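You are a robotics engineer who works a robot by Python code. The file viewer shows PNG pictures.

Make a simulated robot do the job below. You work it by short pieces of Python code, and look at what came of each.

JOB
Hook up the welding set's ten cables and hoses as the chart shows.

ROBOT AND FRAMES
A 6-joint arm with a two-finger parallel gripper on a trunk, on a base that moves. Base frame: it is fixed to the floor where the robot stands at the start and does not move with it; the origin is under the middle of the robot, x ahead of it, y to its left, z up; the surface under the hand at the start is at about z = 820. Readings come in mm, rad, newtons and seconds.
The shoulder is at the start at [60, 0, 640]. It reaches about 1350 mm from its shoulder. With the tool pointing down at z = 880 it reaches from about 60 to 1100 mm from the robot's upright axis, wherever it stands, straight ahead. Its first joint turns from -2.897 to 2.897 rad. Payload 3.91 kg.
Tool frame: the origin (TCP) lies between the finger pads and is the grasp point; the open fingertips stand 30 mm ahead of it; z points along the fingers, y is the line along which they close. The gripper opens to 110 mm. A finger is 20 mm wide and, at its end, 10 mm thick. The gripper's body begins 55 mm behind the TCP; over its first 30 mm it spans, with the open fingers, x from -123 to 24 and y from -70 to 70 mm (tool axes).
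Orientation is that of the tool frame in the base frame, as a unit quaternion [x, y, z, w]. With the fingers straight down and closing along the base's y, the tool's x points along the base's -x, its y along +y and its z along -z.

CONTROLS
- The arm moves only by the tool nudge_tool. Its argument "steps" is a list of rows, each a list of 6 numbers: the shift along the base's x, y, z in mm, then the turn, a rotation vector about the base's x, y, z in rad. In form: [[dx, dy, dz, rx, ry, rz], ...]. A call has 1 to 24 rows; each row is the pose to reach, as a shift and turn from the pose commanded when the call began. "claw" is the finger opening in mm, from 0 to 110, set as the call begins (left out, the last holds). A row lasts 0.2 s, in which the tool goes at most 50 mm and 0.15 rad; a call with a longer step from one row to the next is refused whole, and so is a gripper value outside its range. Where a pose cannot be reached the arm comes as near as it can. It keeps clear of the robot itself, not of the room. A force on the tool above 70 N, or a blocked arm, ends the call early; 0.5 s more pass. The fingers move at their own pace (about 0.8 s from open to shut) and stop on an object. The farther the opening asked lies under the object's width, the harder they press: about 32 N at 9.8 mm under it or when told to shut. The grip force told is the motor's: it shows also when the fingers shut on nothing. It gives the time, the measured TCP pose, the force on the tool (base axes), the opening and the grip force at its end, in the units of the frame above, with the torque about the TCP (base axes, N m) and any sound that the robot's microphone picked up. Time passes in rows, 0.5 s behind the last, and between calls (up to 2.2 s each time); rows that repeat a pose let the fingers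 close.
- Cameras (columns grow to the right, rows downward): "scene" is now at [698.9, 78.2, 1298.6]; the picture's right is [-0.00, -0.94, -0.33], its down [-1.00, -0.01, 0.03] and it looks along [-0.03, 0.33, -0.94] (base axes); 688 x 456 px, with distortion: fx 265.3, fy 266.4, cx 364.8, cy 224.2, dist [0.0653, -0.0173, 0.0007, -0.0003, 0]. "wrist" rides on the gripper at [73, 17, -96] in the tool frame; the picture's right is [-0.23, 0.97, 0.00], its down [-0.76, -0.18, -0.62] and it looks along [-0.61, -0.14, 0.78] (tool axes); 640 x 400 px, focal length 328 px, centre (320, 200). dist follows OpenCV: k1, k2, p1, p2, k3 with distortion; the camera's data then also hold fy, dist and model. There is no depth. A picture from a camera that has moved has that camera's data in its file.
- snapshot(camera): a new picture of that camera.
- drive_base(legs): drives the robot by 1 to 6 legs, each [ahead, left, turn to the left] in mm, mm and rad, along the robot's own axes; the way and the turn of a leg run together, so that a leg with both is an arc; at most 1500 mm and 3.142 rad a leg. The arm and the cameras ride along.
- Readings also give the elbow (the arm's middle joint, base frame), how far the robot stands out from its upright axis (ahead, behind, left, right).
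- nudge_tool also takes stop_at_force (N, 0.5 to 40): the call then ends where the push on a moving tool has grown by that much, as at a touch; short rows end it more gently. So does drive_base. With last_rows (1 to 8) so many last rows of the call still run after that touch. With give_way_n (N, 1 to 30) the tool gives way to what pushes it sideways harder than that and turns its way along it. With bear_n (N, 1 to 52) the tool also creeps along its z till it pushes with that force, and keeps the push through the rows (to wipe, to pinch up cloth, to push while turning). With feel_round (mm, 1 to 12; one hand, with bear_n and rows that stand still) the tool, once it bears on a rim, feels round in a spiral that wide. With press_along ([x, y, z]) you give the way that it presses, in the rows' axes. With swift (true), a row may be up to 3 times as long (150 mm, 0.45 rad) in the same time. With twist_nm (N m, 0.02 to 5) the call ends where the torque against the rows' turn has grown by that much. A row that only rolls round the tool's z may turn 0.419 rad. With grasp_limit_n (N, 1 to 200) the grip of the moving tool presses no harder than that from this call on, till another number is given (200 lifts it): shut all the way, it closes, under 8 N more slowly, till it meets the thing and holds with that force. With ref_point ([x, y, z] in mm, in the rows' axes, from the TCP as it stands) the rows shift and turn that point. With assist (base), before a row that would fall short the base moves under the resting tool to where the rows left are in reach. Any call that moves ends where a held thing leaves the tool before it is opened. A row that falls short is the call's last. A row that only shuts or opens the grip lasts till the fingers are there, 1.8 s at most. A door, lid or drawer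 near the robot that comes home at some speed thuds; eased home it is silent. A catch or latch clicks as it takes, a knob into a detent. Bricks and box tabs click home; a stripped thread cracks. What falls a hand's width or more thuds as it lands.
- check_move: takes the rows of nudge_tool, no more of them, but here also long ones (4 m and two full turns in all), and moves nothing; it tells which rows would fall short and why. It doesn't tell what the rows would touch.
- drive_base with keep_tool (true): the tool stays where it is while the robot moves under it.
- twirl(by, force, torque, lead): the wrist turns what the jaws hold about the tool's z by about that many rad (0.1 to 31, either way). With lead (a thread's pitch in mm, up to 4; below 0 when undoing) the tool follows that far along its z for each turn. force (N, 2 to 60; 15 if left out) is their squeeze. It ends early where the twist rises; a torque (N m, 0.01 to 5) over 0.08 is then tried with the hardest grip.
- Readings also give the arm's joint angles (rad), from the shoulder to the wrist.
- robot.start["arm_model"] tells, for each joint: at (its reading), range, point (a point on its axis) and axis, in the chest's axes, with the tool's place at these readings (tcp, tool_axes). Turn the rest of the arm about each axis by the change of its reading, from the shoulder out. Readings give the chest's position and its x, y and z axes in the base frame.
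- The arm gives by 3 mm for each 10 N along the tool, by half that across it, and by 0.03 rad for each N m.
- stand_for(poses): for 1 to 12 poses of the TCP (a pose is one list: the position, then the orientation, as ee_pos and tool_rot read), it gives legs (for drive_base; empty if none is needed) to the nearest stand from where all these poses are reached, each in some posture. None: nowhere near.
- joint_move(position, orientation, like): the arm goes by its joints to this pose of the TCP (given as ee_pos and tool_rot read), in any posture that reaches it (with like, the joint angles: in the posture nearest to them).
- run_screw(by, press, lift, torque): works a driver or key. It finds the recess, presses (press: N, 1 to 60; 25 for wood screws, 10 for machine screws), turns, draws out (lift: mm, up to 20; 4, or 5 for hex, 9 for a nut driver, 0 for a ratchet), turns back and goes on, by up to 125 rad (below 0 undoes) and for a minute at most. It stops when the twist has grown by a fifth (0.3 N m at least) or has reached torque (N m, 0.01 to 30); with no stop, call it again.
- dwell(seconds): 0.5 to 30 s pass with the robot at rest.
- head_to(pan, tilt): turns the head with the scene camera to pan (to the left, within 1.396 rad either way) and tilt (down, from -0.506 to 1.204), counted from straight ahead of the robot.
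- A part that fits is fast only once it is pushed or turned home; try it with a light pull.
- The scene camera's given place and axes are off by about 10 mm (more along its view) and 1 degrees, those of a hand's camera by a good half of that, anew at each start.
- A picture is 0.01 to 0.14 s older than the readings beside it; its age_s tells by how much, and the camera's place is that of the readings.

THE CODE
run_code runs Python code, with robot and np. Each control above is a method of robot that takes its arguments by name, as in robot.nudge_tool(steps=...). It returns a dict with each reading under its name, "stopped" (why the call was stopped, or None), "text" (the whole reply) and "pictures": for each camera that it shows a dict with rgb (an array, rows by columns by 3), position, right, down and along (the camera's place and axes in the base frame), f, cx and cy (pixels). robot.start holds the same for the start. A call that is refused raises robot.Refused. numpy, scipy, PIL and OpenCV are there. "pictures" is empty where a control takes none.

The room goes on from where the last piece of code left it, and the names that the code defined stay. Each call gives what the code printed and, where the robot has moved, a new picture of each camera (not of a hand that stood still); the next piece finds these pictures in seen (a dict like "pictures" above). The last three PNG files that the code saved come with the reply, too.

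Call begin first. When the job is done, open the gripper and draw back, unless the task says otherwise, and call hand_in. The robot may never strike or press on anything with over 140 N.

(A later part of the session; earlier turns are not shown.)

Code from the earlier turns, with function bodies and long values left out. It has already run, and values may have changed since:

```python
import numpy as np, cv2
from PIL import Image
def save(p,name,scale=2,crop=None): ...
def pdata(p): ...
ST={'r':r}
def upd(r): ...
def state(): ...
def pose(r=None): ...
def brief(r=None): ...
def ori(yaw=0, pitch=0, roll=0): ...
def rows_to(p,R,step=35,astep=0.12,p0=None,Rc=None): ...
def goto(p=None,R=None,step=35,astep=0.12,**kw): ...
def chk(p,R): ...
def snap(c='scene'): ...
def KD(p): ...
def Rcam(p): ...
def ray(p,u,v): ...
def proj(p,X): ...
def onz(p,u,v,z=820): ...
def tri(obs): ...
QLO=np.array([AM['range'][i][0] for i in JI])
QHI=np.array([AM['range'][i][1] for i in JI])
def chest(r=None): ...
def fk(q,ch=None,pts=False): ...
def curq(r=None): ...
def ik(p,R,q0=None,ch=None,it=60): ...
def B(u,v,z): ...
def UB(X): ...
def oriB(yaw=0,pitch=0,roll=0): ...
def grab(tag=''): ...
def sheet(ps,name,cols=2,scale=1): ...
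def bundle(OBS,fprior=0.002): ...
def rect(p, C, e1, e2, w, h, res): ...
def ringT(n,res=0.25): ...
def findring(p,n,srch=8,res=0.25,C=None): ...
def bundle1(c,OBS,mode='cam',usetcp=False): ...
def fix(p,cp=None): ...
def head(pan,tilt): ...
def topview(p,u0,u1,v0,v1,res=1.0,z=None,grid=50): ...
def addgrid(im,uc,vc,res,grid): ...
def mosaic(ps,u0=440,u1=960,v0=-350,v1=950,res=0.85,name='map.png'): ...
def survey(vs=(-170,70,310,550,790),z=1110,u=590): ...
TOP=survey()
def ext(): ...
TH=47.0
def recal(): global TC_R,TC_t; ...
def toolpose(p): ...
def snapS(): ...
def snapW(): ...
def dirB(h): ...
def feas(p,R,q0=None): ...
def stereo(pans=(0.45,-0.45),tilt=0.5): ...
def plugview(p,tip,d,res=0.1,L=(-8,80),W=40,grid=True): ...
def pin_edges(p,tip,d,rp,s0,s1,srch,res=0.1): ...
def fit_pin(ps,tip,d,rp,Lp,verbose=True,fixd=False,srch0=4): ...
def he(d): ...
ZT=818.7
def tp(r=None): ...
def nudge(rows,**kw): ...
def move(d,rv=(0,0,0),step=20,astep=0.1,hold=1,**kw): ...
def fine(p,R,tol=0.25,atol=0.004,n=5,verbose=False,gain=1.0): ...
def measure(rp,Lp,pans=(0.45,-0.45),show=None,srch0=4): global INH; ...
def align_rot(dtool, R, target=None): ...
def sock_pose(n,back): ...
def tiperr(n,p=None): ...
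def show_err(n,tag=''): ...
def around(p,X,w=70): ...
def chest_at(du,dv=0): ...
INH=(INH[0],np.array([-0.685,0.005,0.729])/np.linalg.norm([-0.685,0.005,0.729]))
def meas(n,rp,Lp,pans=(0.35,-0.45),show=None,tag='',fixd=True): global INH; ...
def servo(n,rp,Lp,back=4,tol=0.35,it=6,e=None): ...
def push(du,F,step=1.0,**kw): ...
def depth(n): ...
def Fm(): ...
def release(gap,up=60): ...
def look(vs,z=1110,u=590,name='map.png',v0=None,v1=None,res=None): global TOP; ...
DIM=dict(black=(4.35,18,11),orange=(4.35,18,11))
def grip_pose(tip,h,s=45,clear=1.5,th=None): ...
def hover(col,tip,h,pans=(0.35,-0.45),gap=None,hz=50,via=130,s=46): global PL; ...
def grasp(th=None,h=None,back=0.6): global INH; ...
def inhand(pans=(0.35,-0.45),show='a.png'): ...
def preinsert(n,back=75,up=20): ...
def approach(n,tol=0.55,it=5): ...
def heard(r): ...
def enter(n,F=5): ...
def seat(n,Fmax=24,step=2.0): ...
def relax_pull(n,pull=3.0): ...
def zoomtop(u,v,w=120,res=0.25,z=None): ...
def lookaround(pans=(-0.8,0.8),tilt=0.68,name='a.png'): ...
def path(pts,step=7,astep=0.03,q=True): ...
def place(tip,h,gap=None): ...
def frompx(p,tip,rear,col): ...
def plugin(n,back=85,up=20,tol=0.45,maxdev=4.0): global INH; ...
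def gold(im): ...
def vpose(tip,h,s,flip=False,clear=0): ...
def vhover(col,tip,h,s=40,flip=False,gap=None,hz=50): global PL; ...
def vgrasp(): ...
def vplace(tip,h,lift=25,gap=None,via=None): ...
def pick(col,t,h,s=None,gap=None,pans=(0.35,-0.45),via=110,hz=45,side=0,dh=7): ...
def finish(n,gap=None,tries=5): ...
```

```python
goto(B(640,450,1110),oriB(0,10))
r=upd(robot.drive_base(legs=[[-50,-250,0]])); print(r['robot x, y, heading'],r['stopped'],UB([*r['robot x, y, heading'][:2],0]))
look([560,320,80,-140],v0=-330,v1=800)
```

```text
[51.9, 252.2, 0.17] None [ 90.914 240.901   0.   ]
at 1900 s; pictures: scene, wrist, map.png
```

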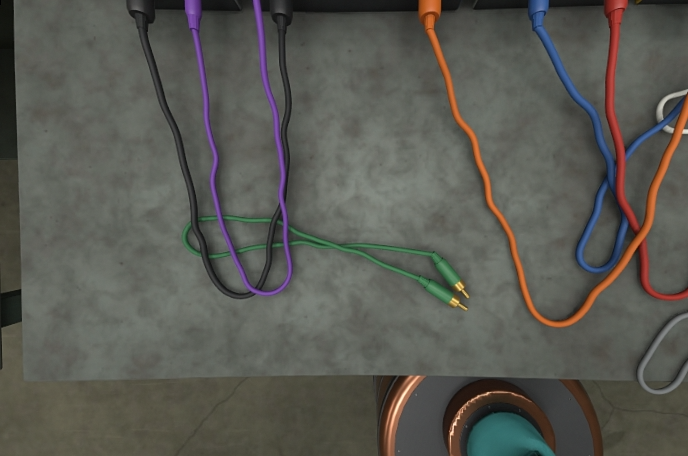

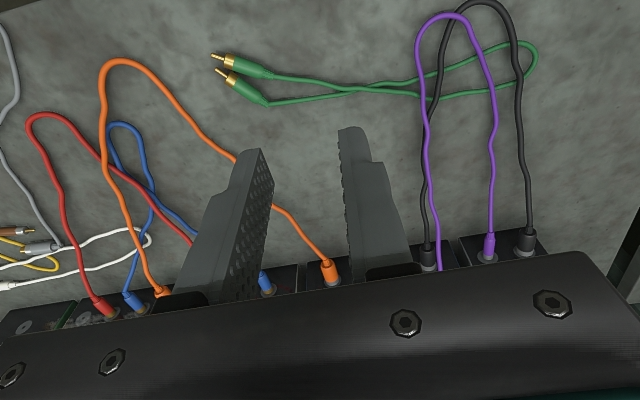

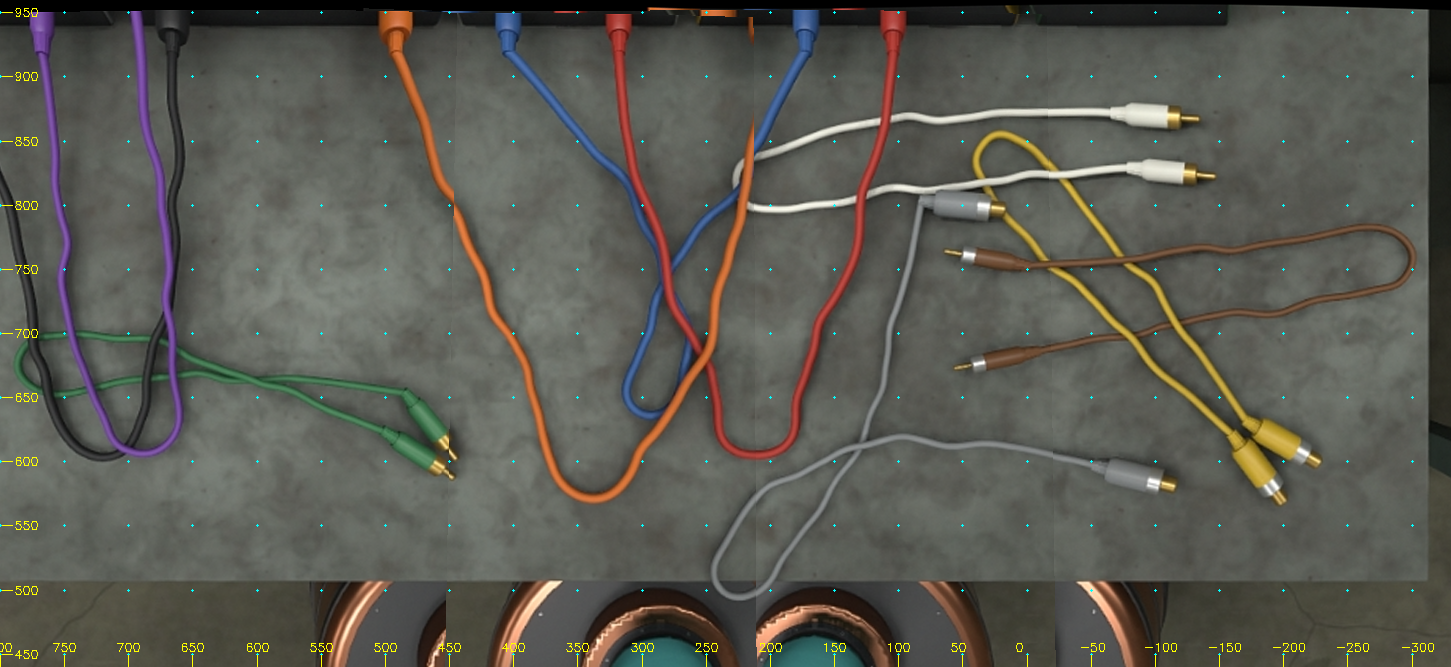

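```python
def plan(pts,q=None,ch=None):
    for pt in pts:
        qq,e=ik(B(*pt[:3]),oriB(*pt[3:]),q,ch); ok=bool(e<1e-3 and (qq>QLO).all() and (qq<QHI).all()); q=qq
        if not ok: print('NO',pt,qq.round(2)); return False
    return True
LP=[(600,0,980,-95,42),(630,40,1120,-90,36),(680,50,1280,-75,36),(730,50,1420,-50,50),(770,60,1540,-25,70),(770,80,1640,-10,92),(750,120,1700,0,104)]
p,R=grip_pose((581,-117),-100,39); print(plan(LP,feas(p,R)[1]))
goto(B(600,-40,1050),oriB(-100,40))
pick('grey',np.array([581,-117]),-100,s=39,via=100)
move([0,0,30],step=6); path(LP[:4],step=7)
P=lookaround((-0.7,0.8),0.65)
```

```text
True
feasible True [ 0.33 -0.08  2.2  -0.94  1.11  1.91] True [ 0.33 -0.14  2.07 -0.88  1.23  1.74]
pin tip [ 582.8  -116.46  828.5 ] head -104.2 elev -1.1 res 0.03 w [11.62, 11.67, 11.64] n [9, 11, 10]
STOPPED: stopped in row 16: the force on the tool changed by as much as was asked; the commanded pose now lies on the row's line, as far along as the tool got
touch dz 1.6 lateral 1.7 F [0.7, -0.8, 2.3]
gap 18.3 gf 31.9 F [-0.1, 0.5, -0.7]
expected in hand [-21.9   1.4  54.2] [-0.682  0.     0.731]
(600, 0, 980, -95, 42) F [ 0.5  0.1 -0.6] gap 18.3 []
(630, 40, 1120, -90, 36) F [0.5 0.7 0. ] gap 18.3 []
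(680, 50, 1280, -75, 36) F [-0.6 -0.4 -0.1] gap 18.3 []
(730, 50, 1420, -50, 50) F [-1.1  0.1 -0.8] gap 18.3 []
at 1950 s; pictures: scene, wrist, a.png
```

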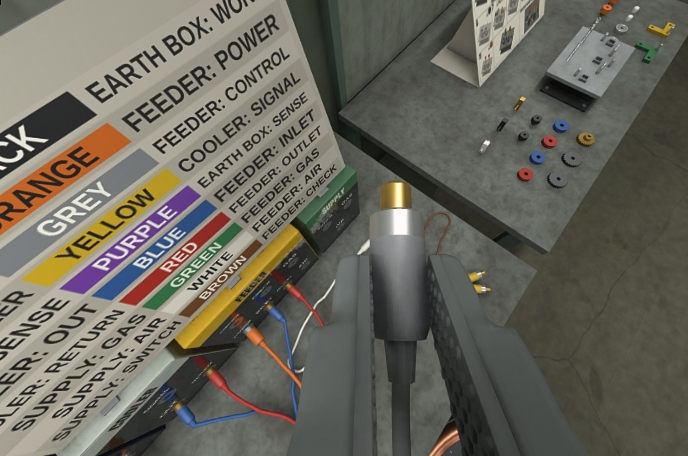

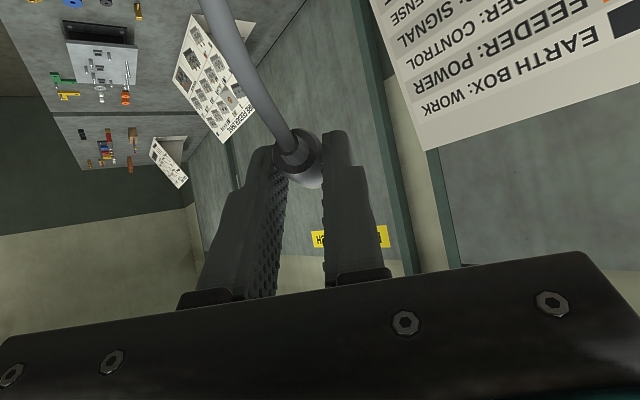

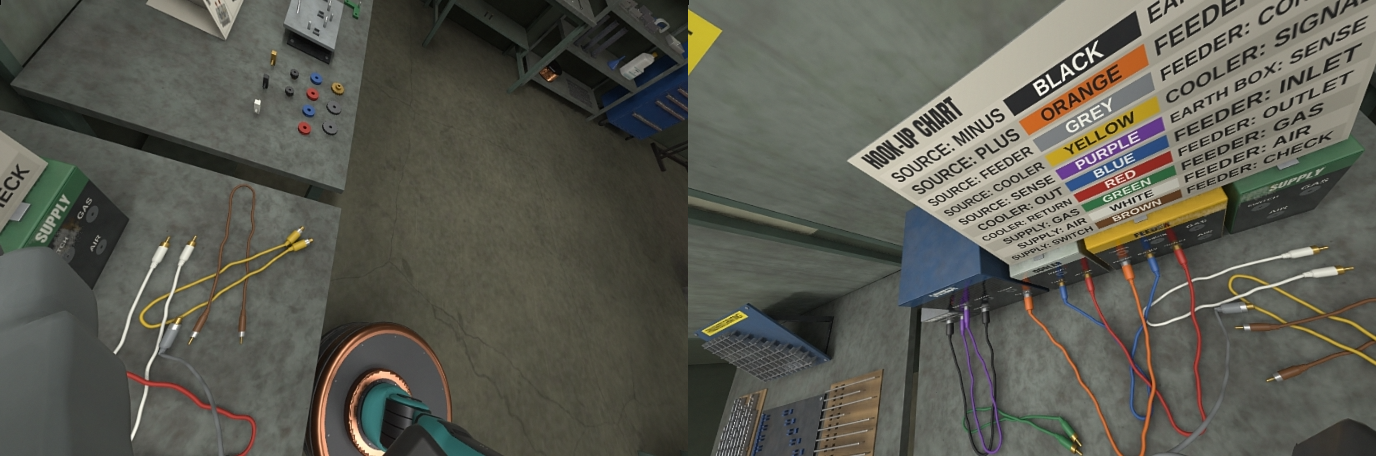

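```python
path(LP[4:]+[(700,150,1740,0,108)],step=6)
path([(700,400,1740,0,108)],step=8)
r=upd(robot.drive_base(legs=[[45,260,0]],keep_tool=True)); print(UB([*r['robot x, y, heading'][:2],0]),r['stopped'])
path([(760,550,1730,0,106),(835,560,1690,0,100)],step=6); robot.dwell(seconds=3)
path([(845,560,1630,0,88),(850,555,1570,0,75),(835,540,1490,0,60),(800,500,1390,0,50),(790,440,1280,0,42)],step=6)
P=lookaround((0.35,0.8),0.55)
```

```text
(770, 60, 1540, -25, 70) F [-0.3 -0.1 -0.5] gap 18.2 []
(770, 80, 1640, -10, 92) F [-1.  -0.3 -1.3] gap 18.2 []
(750, 120, 1700, 0, 104) F [ 0.2  0.8 -1. ] gap 18.2 []
(700, 150, 1740, 0, 108) F [-0.6  0.2 -0.9] gap 18.2 []
(700, 400, 1740, 0, 108) F [-0.3 -0.2 -0.2] gap 18.2 []
[130.539 499.284   0.   ] None
(760, 550, 1730, 0, 106) F [ 0.   0.7 -0.7] gap 18.2 []
(835, 560, 1690, 0, 100) F [-0.7 -0.5 -0.8] gap 18.2 []
(845, 560, 1630, 0, 88) F [ 0.2 -0.1 -0.7] gap 18.2 []
(850, 555, 1570, 0, 75) F [-0.1  0.5 -0.7] gap 18.2 []
(835, 540, 1490, 0, 60) F [ 0.1 -0.4 -0.5] gap 18.2 []
(800, 500, 1390, 0, 50) F [-0.  -0.2 -1. ] gap 18.2 []
(790, 440, 1280, 0, 42) F [ 0.8 -0.3 -0.8] gap 18.2 []
at 2019 s; pictures: scene, wrist, a.png
```

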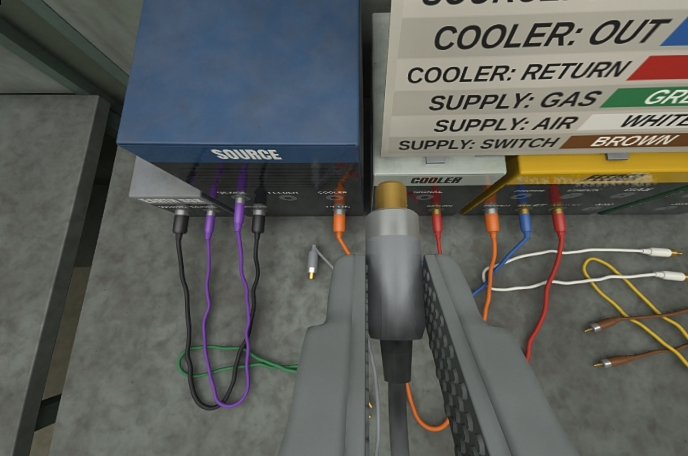

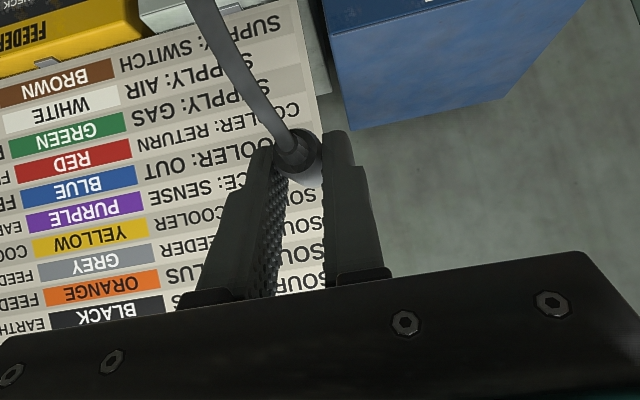

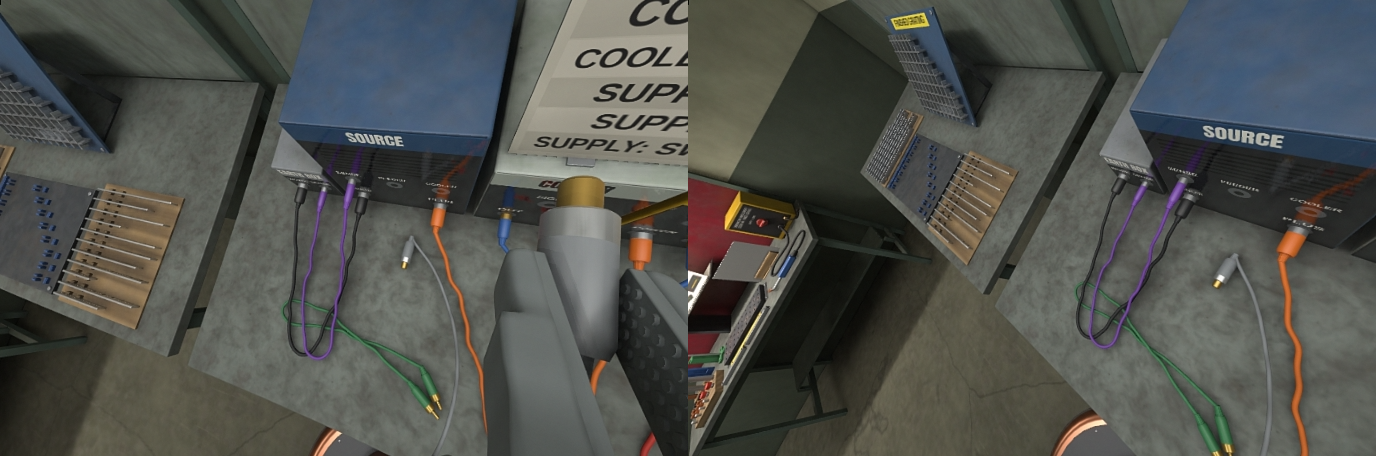

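```python
path([(770,380,1190,0,42),(770,290,1090,0,44),(780,215,1010,0,46)],step=6)
P=lookaround((0.45,0.85),0.55)
```

```text
(770, 380, 1190, 0, 42) F [ 0.4  0.1 -0.4] gap 18.2 []
(770, 290, 1090, 0, 44) F [ 0.   0.1 -1.3] gap 18.2 []
(780, 215, 1010, 0, 46) F [ 0.5  0.  -1.3] gap 18.2 []
at 2042 s; pictures: scene, wrist, a.png
```

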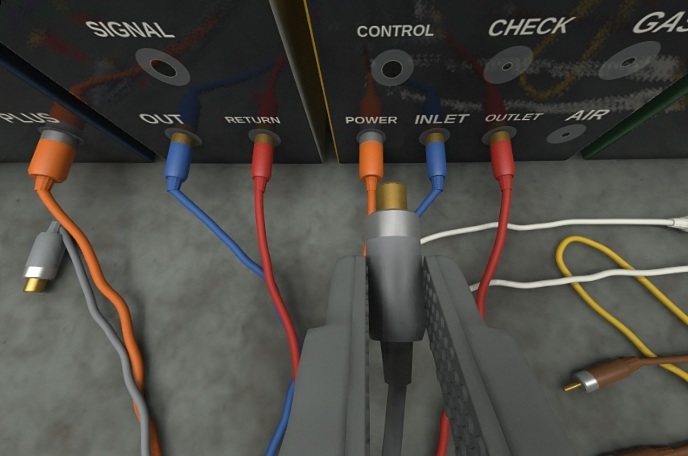

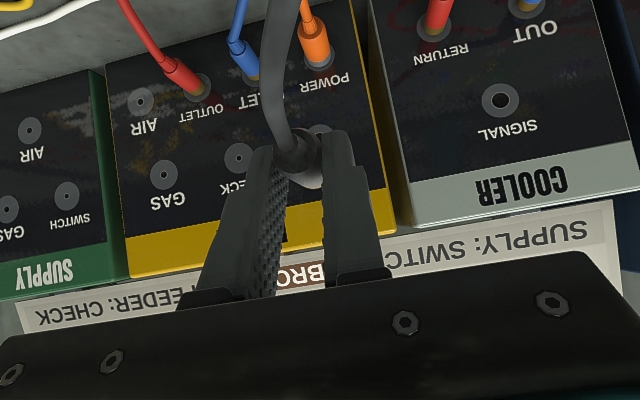

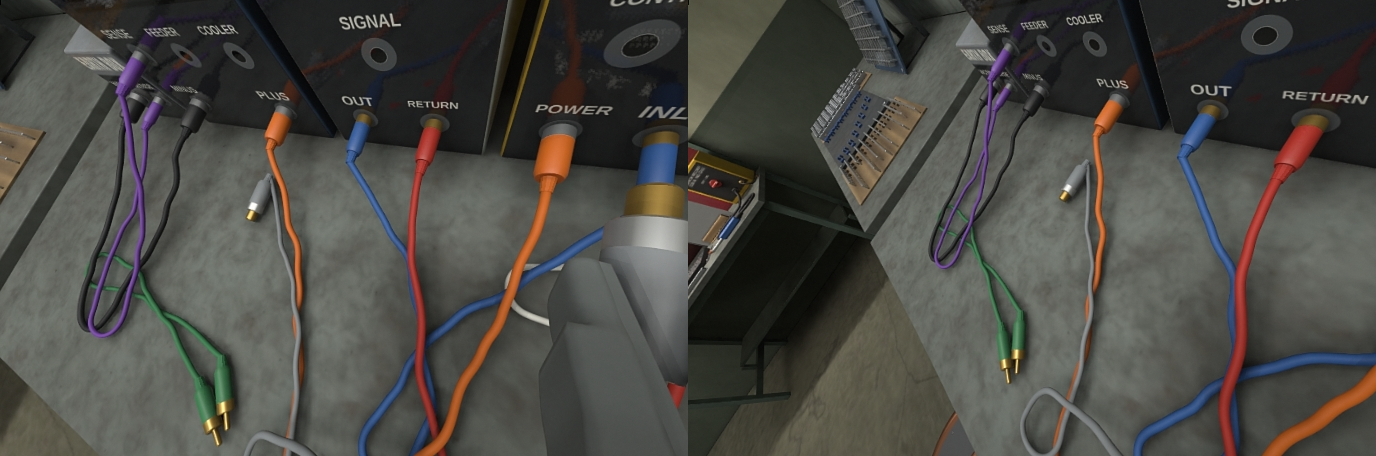

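```python
def gold(im):
    f=im.astype(np.float32); R_,G_,B_=f[...,0],f[...,1],f[...,2]
    g=np.minimum(np.minimum(R_,G_)-B_,1.7*(G_-B_)-(R_-G_))
    return np.maximum(1.5*g/(f.sum(2)+60),-0.03)
preinsert('CONTROL',110,10); d0=INH[1].copy(); inhand(show='b.png'); print(np.degrees(np.arccos(d0@INH[1])))
dm=d0*0.7+INH[1]*0.3; INH=(INH[0],dm/np.linalg.norm(dm))
approach('CONTROL',tol=0.6,it=6)
x,R=toolpose(ST['ps'][-1]); sheet([plugview(p,x+R.apply(INH[0]),R.apply(INH[1]),0.15,L=(-8,40),W=36) for p in ST['ps']],'a.png',3,1)
```

```text
feasible True [ 0.6  -0.1   1.99  0.73  0.65 -1.04]
pos [736.5, 325.5, 976.5] rot [-0.074, 0.914, 0.03, 0.397] F [0.4, 0.6, -0.4] M [0.05, 0.0, -0.02] gap 18.2 gf 31.7 stop None q [0.6, -0.105, 0.0, 1.974, 0.707, 0.668, -1.019] {}
pin tip [832.28 205.97 955.2 ] head -0.3 elev -0.5 res 0.13 w [11.52, 11.63, 11.47] n [9, 9, 9]
in hand [-21.62   0.25  53.39] [-0.676 -0.008  0.737]
0.6292317603776899
 CONTROL tip-sock [-13.6   -0.21  -0.07] ang -0.0 0.3 inhand [-22.    0.3  53.9] F [-0.6 -0.  -1.2]
 CONTROL tip-sock [-2.56  0.05  0.35] ang -0.0 0.3 inhand [-22.2   0.2  53.6] F [ 0.   0.1 -0.1]
at 2060 s; pictures: scene, wrist, b.png, a.png
```

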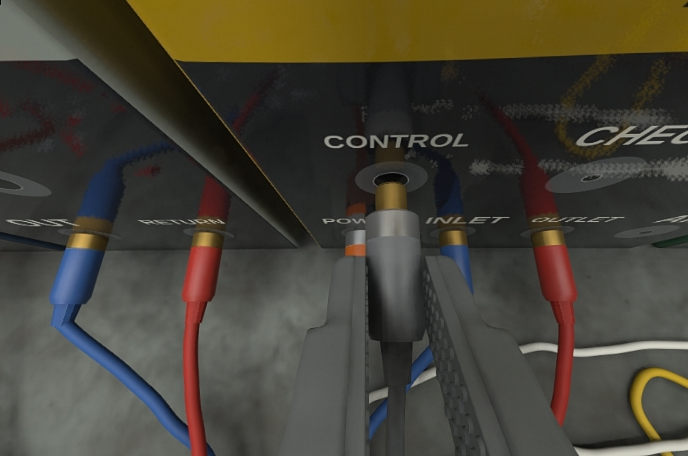

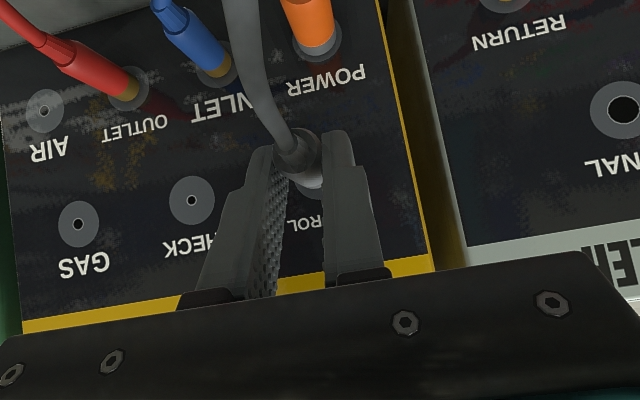

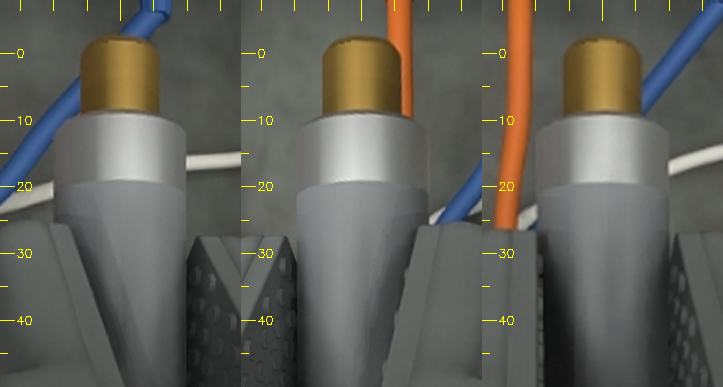

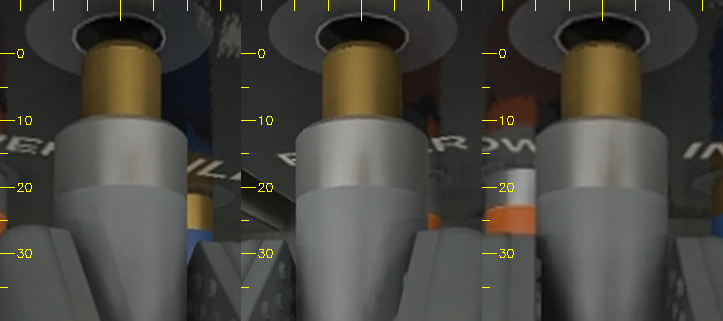

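```python
if finish('CONTROL'):
    move(B(-70,0,30)); look([280,540],z=1130,u=600,v0=100,v1=760)
```

```text
enter: depth [3.8 0.1 0.6] F [-5.3 -1.   0.2] []
seat 6.2/5N 7.0/8N 7.4/9N 8.3/13N 12.4/11N['heard: snap'] 12.5/17N lat [0.1 0.6] F [-16.9  -1.2  -0.8]
pull [ 3.5 -0.1  2.2] depth before/after 12.5 12.3
done 11 CONTROL
at 2087 s; pictures: scene, wrist, map.png
```

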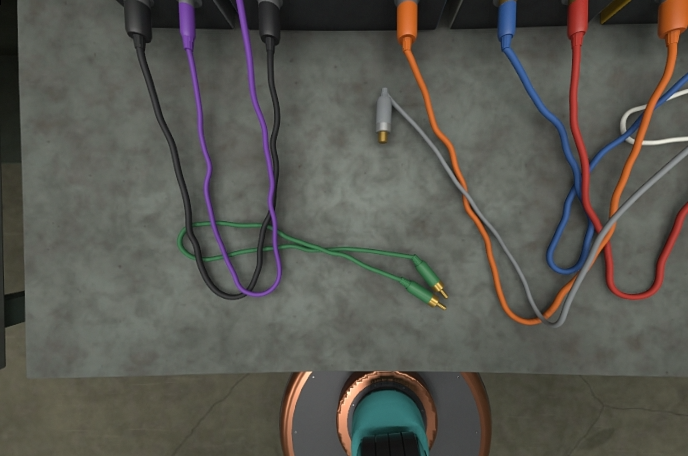

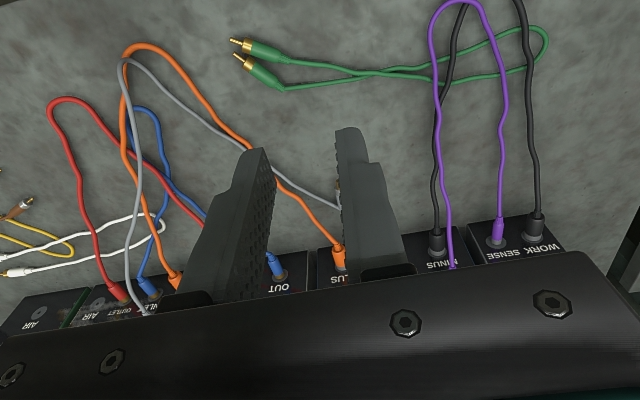

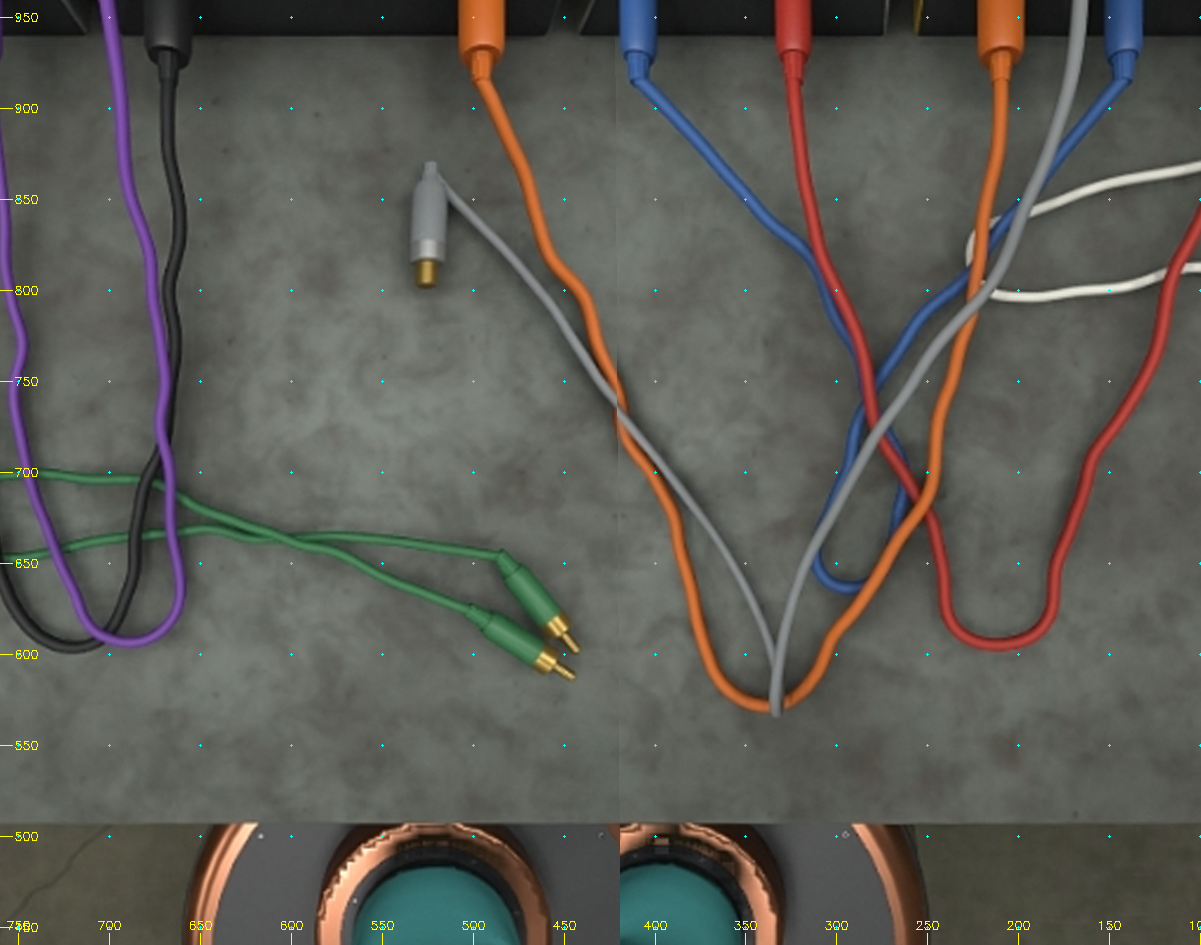

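```python
goto(B(640,450,1110),oriB(0,0)); head(0,0.5)
r=upd(robot.drive_base(legs=[[0,-240,0]],keep_tool=True)); print(UB([*r['robot x, y, heading'][:2],0]),r['stopped'])
goto(B(700,520,1080),oriB(90,0)); goto(B(760,526,1050),oriB(177,0))
vhover('grey',(802,526),177,s=22,flip=False,gap=29,hz=45); brief(); print(ST['r']['stands out'],ST['r']['robot x, y, heading'])
```

```text
[132.399 255.964   0.   ] None
(True, array([-0.395,  0.192,  1.758,  0.001,  1.191, -2.685]))
pos [729.3, 647.0, 894.9] rot [0.999, 0.051, 0.0, -0.003] F [-0.1, 0.0, -0.9] M [-0.02, 0.0, -0.02] gap 29.2 gf 0.1 stop None q [-0.393, 0.162, 0.0, 1.703, 0.005, 1.269, -2.683] {}
[790.0, 305.0, 322.0, 305.0] [90.5, 273.8, 0.172]
at 2105 s; pictures: scene, wrist, a.png
```

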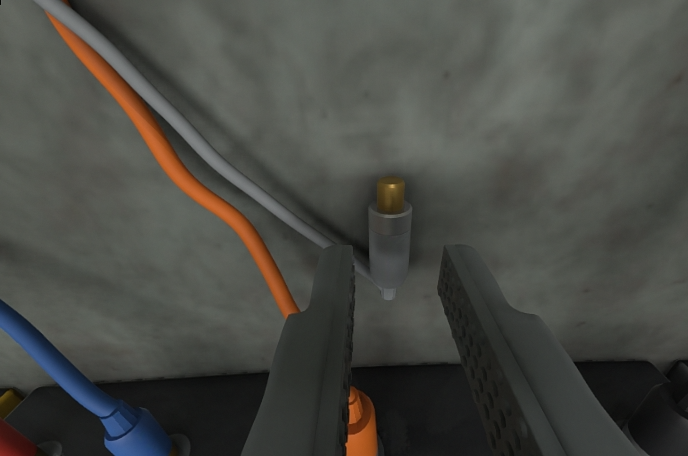

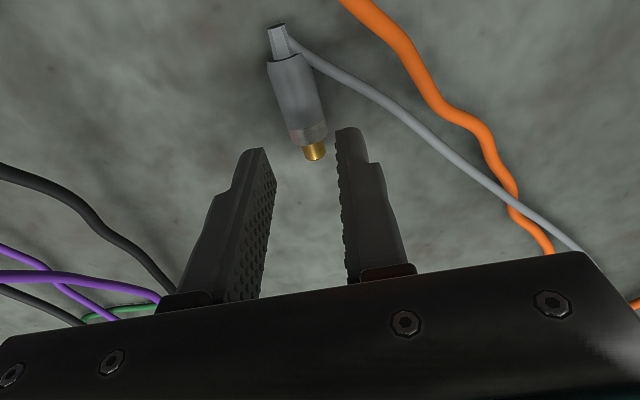

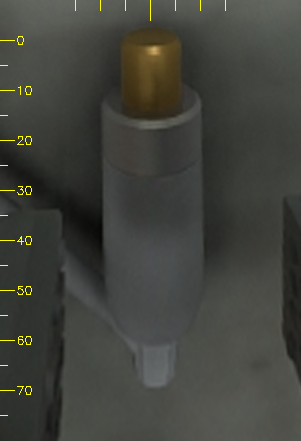

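```python
vgrasp()
vplace((785,552),15,via=[((725,530),177),((735,560),100)])
goto(B(690,500,1050),oriB(0,10))
```

```text
STOPPED: stopped in row 15: the force on the tool changed by as much as was asked; the commanded pose now lies on the row's line, as far along as the tool got
touch dz 1.0
gap 18.4
STOPPED: stopped in row 13: the force on the tool changed by as much as was asked; the commanded pose now lies on the row's line, as far along as the tool got
place dz 2.6
at 2138 s; pictures: scene, wrist
```

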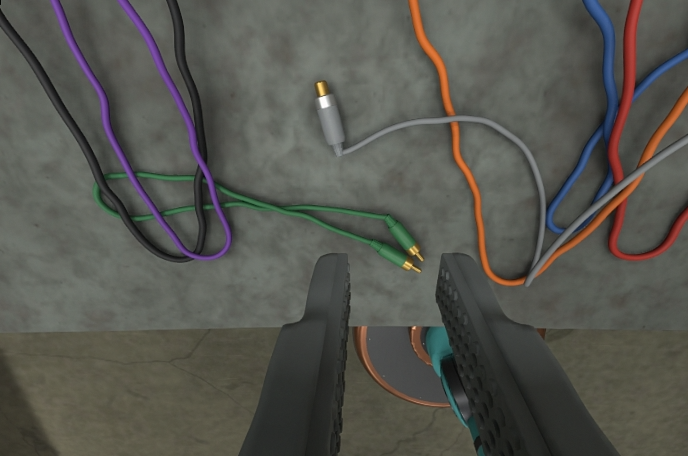

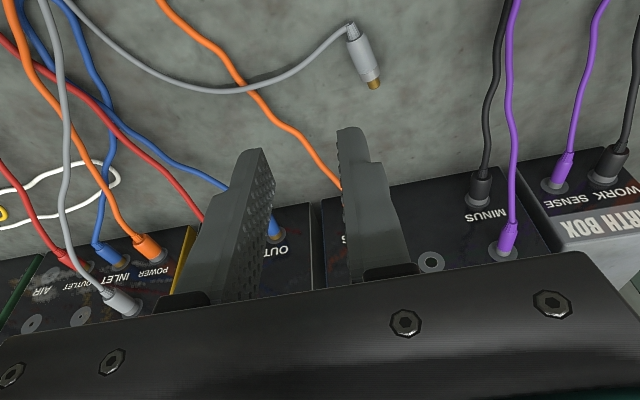

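```python
t,h=frompx(seen['scene'],(320.5,81),(340,155),'grey')
pick('grey',t,h,s=39)
move([0,0,30],step=6); move(B(20,10,85),step=8)
if plugin('sFEEDER',back=90,up=10,tol=0.6,maxdev=5):
    move(B(-70,0,30)); look([480,200,-100],z=1130,u=600,v0=-330,v1=760)
```

```text
tip [784.2 548.9 828.7] heading 13.2 len 66.1
feasible True [-0.55 -0.13  2.25 -0.82  0.33  1.02] True [-0.55 -0.2   2.1  -0.51  0.5   0.68]
pin tip [783.69 549.78 828.38] head 13.5 elev 1.0 res 0.05 w [11.61, 11.55, 11.44] n [10, 11, 10]
STOPPED: stopped in row 15: the force on the tool changed by as much as was asked; the commanded pose now lies on the row's line, as far along as the tool got
touch dz 1.7 lateral 0.1 F [1.0, 0.3, 1.3]
gap 18.0 gf 31.8 F [1.1, -1.6, 0.3]
expected in hand [-22.1   1.4  52.6] [-0.682  0.     0.731]
feasible True [-0.6  -0.04  1.94 -0.74  0.67  1.07]
pos [697.3, 693.8, 971.6] rot [-0.075, 0.914, 0.033, 0.398] F [-0.1, 0.9, -0.7] M [-0.04, 0.02, 0.01] gap 18.0 gf 31.8 stop None q [-0.606, -0.052, 0.0, 1.927, -0.731, 0.681, 1.054] {}
pin tip [851.64 576.14 953.41] head 0.5 elev 2.2 res 0.03 w [11.67, 11.65, 11.58] n [9, 9, 10]
in hand [-22.2    0.33  52.06] [-0.708  0.004  0.706]
dir dev 2.1
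 sFEEDER tip-sock [-13.21  -0.37   0.23] ang 0.4 0.1 inhand [-22.6   0.2  52.3] F [ 0.6 -0.2 -0.2]
 sFEEDER tip-sock [-3.77  0.63 -0.44] ang 0.4 0.1 inhand [-22.6   0.3  52.4] F [ 0.8  0.3 -0.6]
 sFEEDER tip-sock [-3.79 -0.5  -0.08] ang 0.4 0.1 inhand [-22.6   0.3  52.4] F [-0.8 -0.4 -1. ]
enter: depth [4.3 0.1 0.3] F [-4.7  0.2  1.9] []
seat 6.4/5N 7.4/9N 8.2/12N 11.8/11N['heard: snap'] 12.5/15N lat [0.1 0.2] F [-14.7   0.5  -0.1]
pull [3.1 0.2 2.2] depth before/after 12.5 12.6
done 12 sFEEDER
at 2209 s; pictures: scene, wrist, a.png, map.png
```

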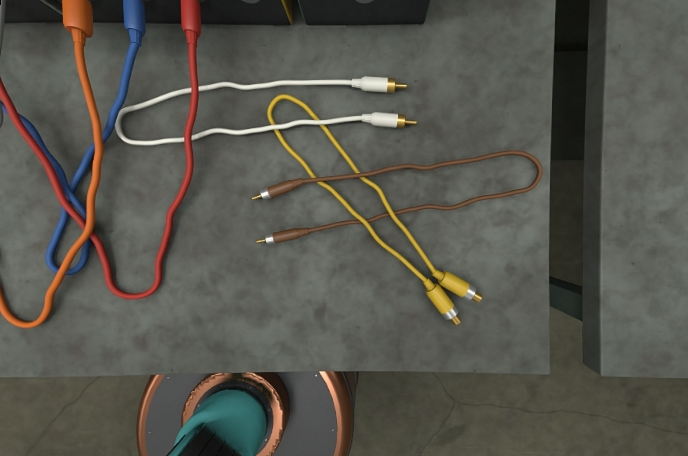

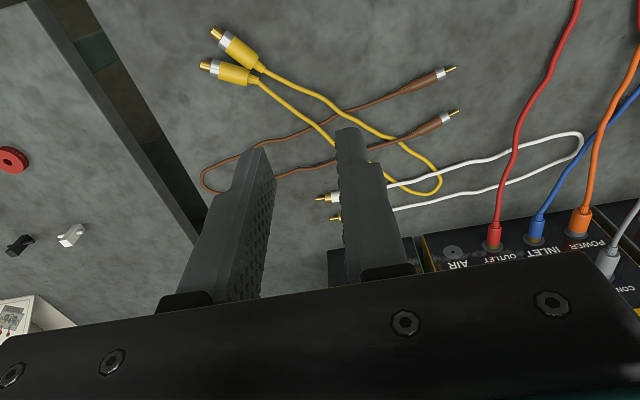

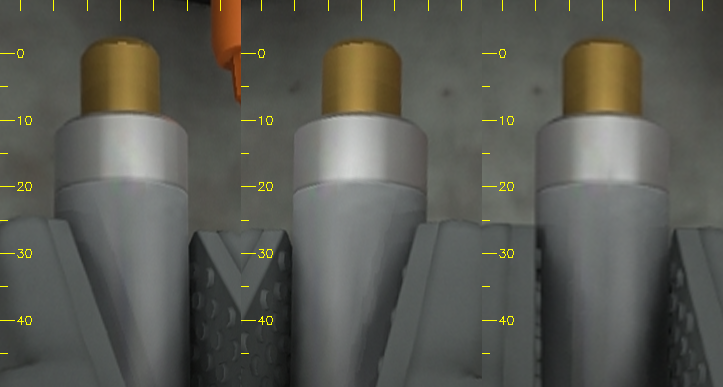

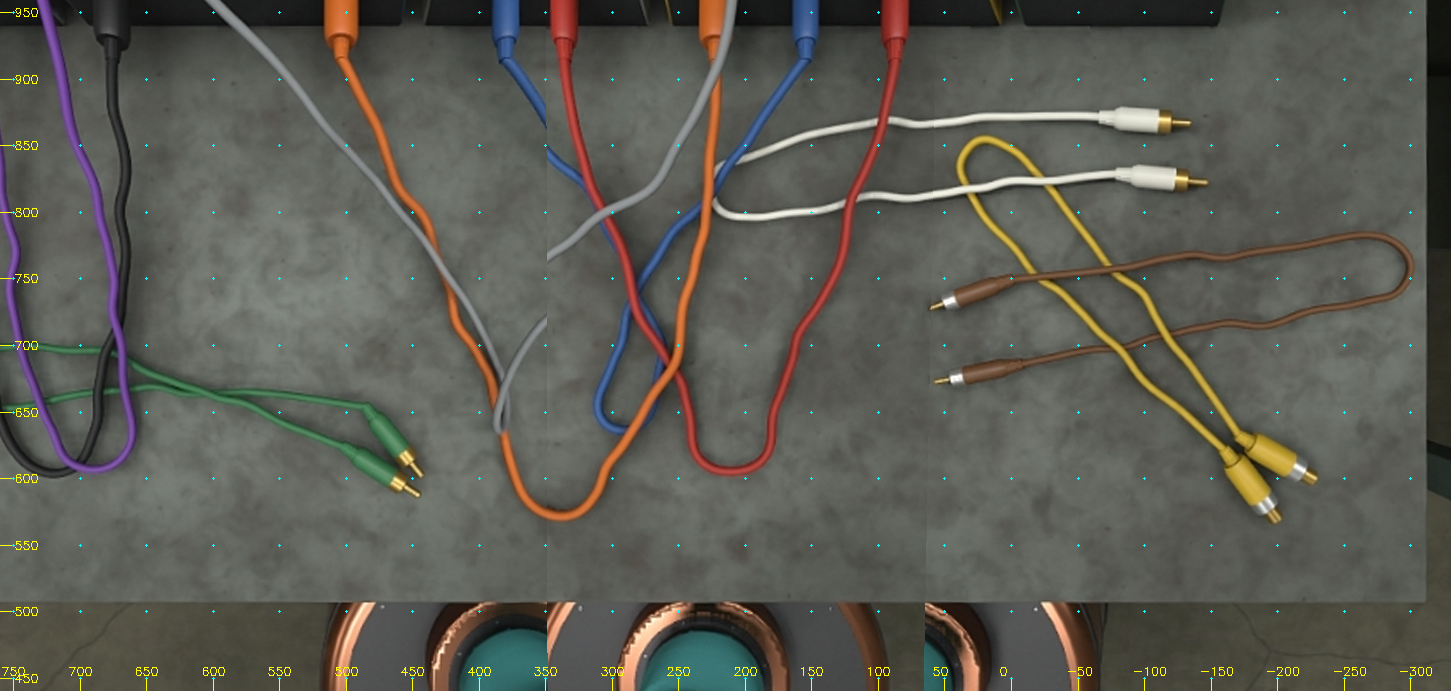

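```python
im,_=topview(TOP[-1],540,660,-260,-120,0.2,z=ZT+10,grid=20); Image.fromarray(im).save('b.png')
goto(B(580,-190,1080),oriB(35,0))
vhover('yellow',(567,-202),-145,s=1,flip=True,gap=22,hz=40)
```

```text
(True, array([ 0.894,  0.04 ,  1.941, -0.002,  1.159, -1.494]))
at 2215 s; pictures: scene, wrist, b.png, a.png
```

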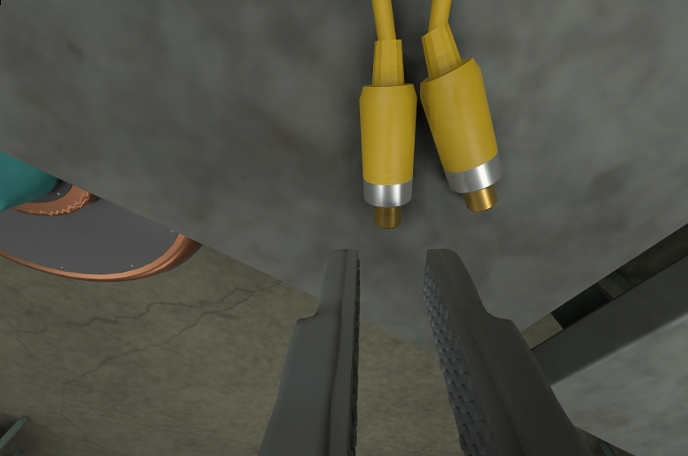

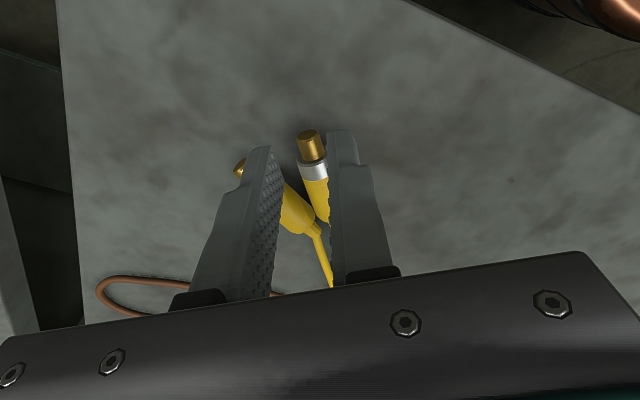

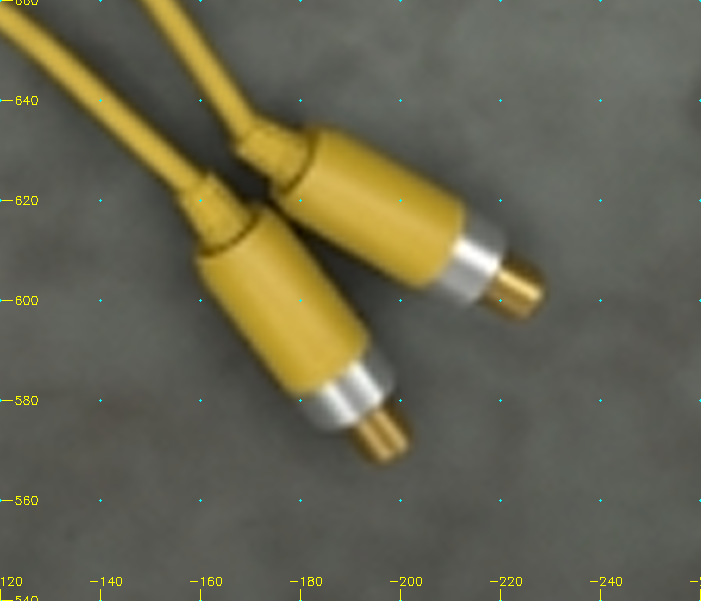

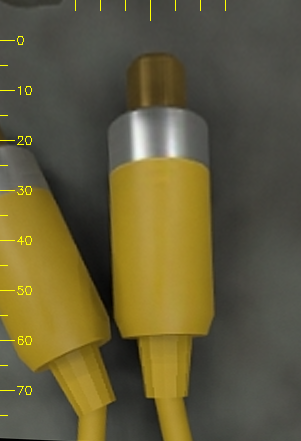

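```python
DIM['yellow']=(5.85,12,10); DIM['grey']=(5.85,12,10)
PL['tip']=B(570,-198.5,ZT+10); PL['d']=dirB(-144); PL['s']=0
vgrasp()
vplace((556,-152),-135,lift=4,gap=24)
goto(B(560,-110,1050),oriB(-20,10))
```

```text
STOPPED: stopped in row 16: the force on the tool changed by as much as was asked; the commanded pose now lies on the row's line, as far along as the tool got
touch dz 1.3
gap 10.7
STOPPED: stopped in row 3: the force on the tool changed by as much as was asked; the commanded pose now lies on the row's line, as far along as the tool got
place dz 2.0
at 2233 s; pictures: scene, wrist
```

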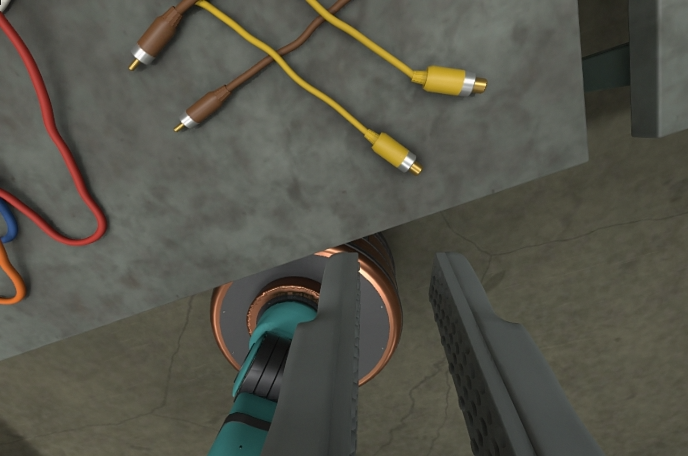

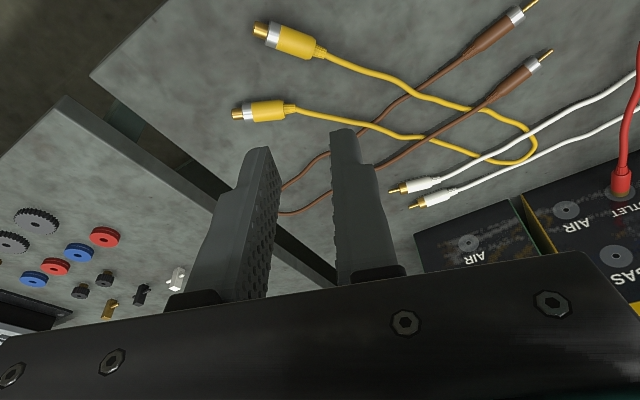

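```python
t,h=frompx(seen['scene'],(487,85),(412,77),'yellow')
goto(B(620,-180,1030),oriB(h,40))
pick('yellow',t,h,s=39,via=0)
move([0,0,30],step=6)
path([(620,-190,950,-105,42),(640,-170,1050,-80,32),(650,-150,1130,-45,22)],step=6)
P=lookaround((-0.4,0.6),0.55)
```

```text
tip [ 607.1 -231.6  828.7] heading -116.3 len 68.1
feasible True [ 0.55  0.08  2.03 -0.92  1.16  1.93] True [ 0.55  0.08  2.03 -0.92  1.16  1.93]
pin tip [ 607.52 -228.63  828.24] head -118.1 elev -3.4 res 0.07 w [11.61, 11.66, 11.62] n [10, 10, 10]
STOPPED: stopped in row 16: the force on the tool changed by as much as was asked; the commanded pose now lies on the row's line, as far along as the tool got
touch dz 1.7 lateral 0.1 F [1.1, 0.9, 2.4]
gap 18.1 gf 32.1 F [-0.7, 1.0, 0.6]
expected in hand [-21.    1.4  53.3] [-0.682  0.     0.731]
(620, -190, 950, -105, 42) F [0.5 0.9 0.5] gap 18.1 []
(640, -170, 1050, -80, 32) F [-0.5  0.3 -0.5] gap 18.1 []
(650, -150, 1130, -45, 22) F [-0.9 -0.3  0.3] gap 18.1 []
at 2271 s; pictures: scene, wrist, a.png
```

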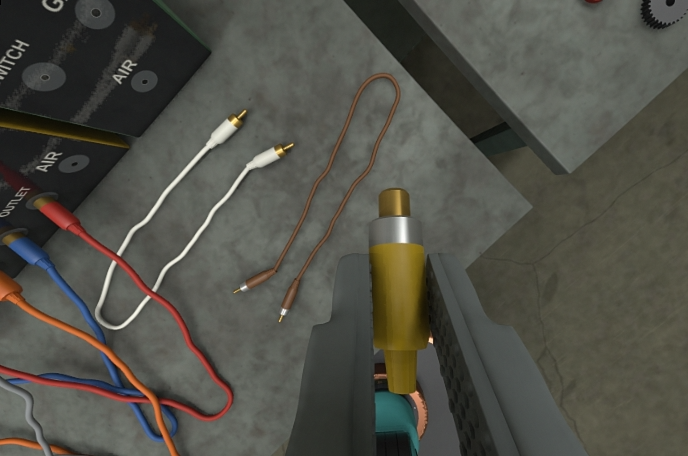

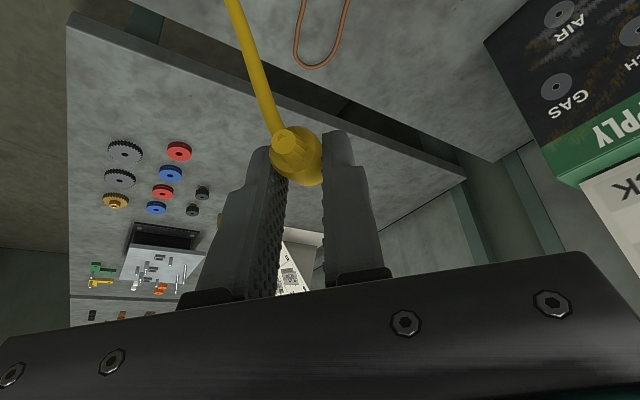

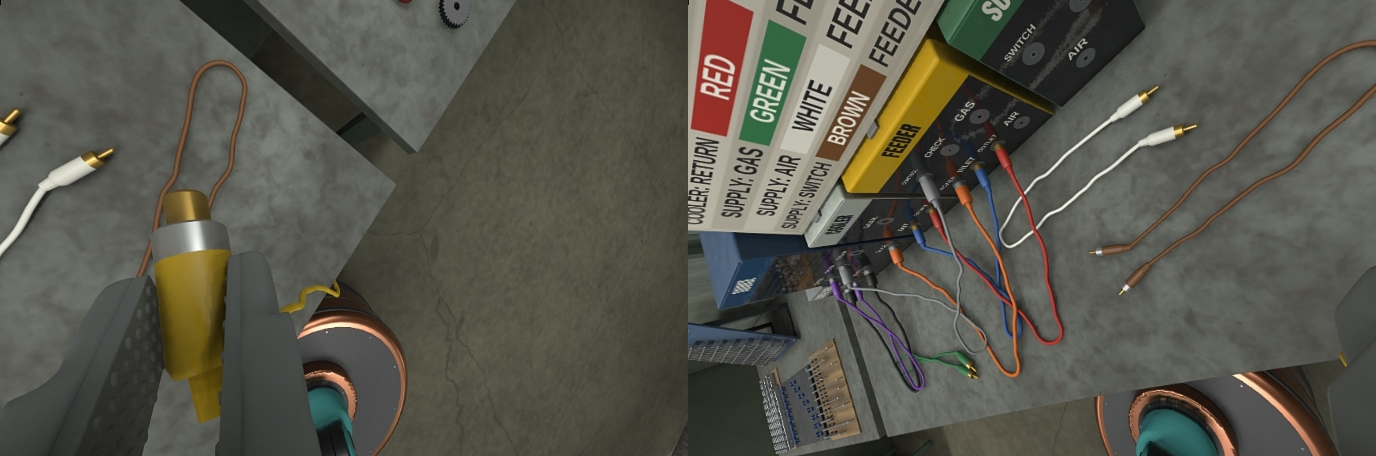

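```python
head(-0.45,0.5); P=[]
for pts in ([(560,-170,1190,-45,25),(490,-175,1250,-45,28)],[(480,-175,1380,-45,36)],[(480,-175,1480,-45,46)],[(480,-170,1580,-45,60)]):
    path(pts,step=5); P.append(snapS())
sheet([topview(p,300,650,-350,0,0.9,z=ZT)[0] for p in P],'a.png',4,1)
```

```text
(560, -170, 1190, -45, 25) F [ 0.5  0.  -1.1] gap 18.4 []
(490, -175, 1250, -45, 28) F [-0.6 -0.  -1.2] gap 18.4 []
(480, -175, 1380, -45, 36) F [ 0.6 -0.2  0.1] gap 18.4 []
(480, -175, 1480, -45, 46) F [ 0.2 -0.2 -2.4] gap 18.4 []
(480, -170, 1580, -45, 60) F [-0.6 -0.  -1.6] gap 18.4 []
at 2297 s; pictures: scene, wrist, a.png
```

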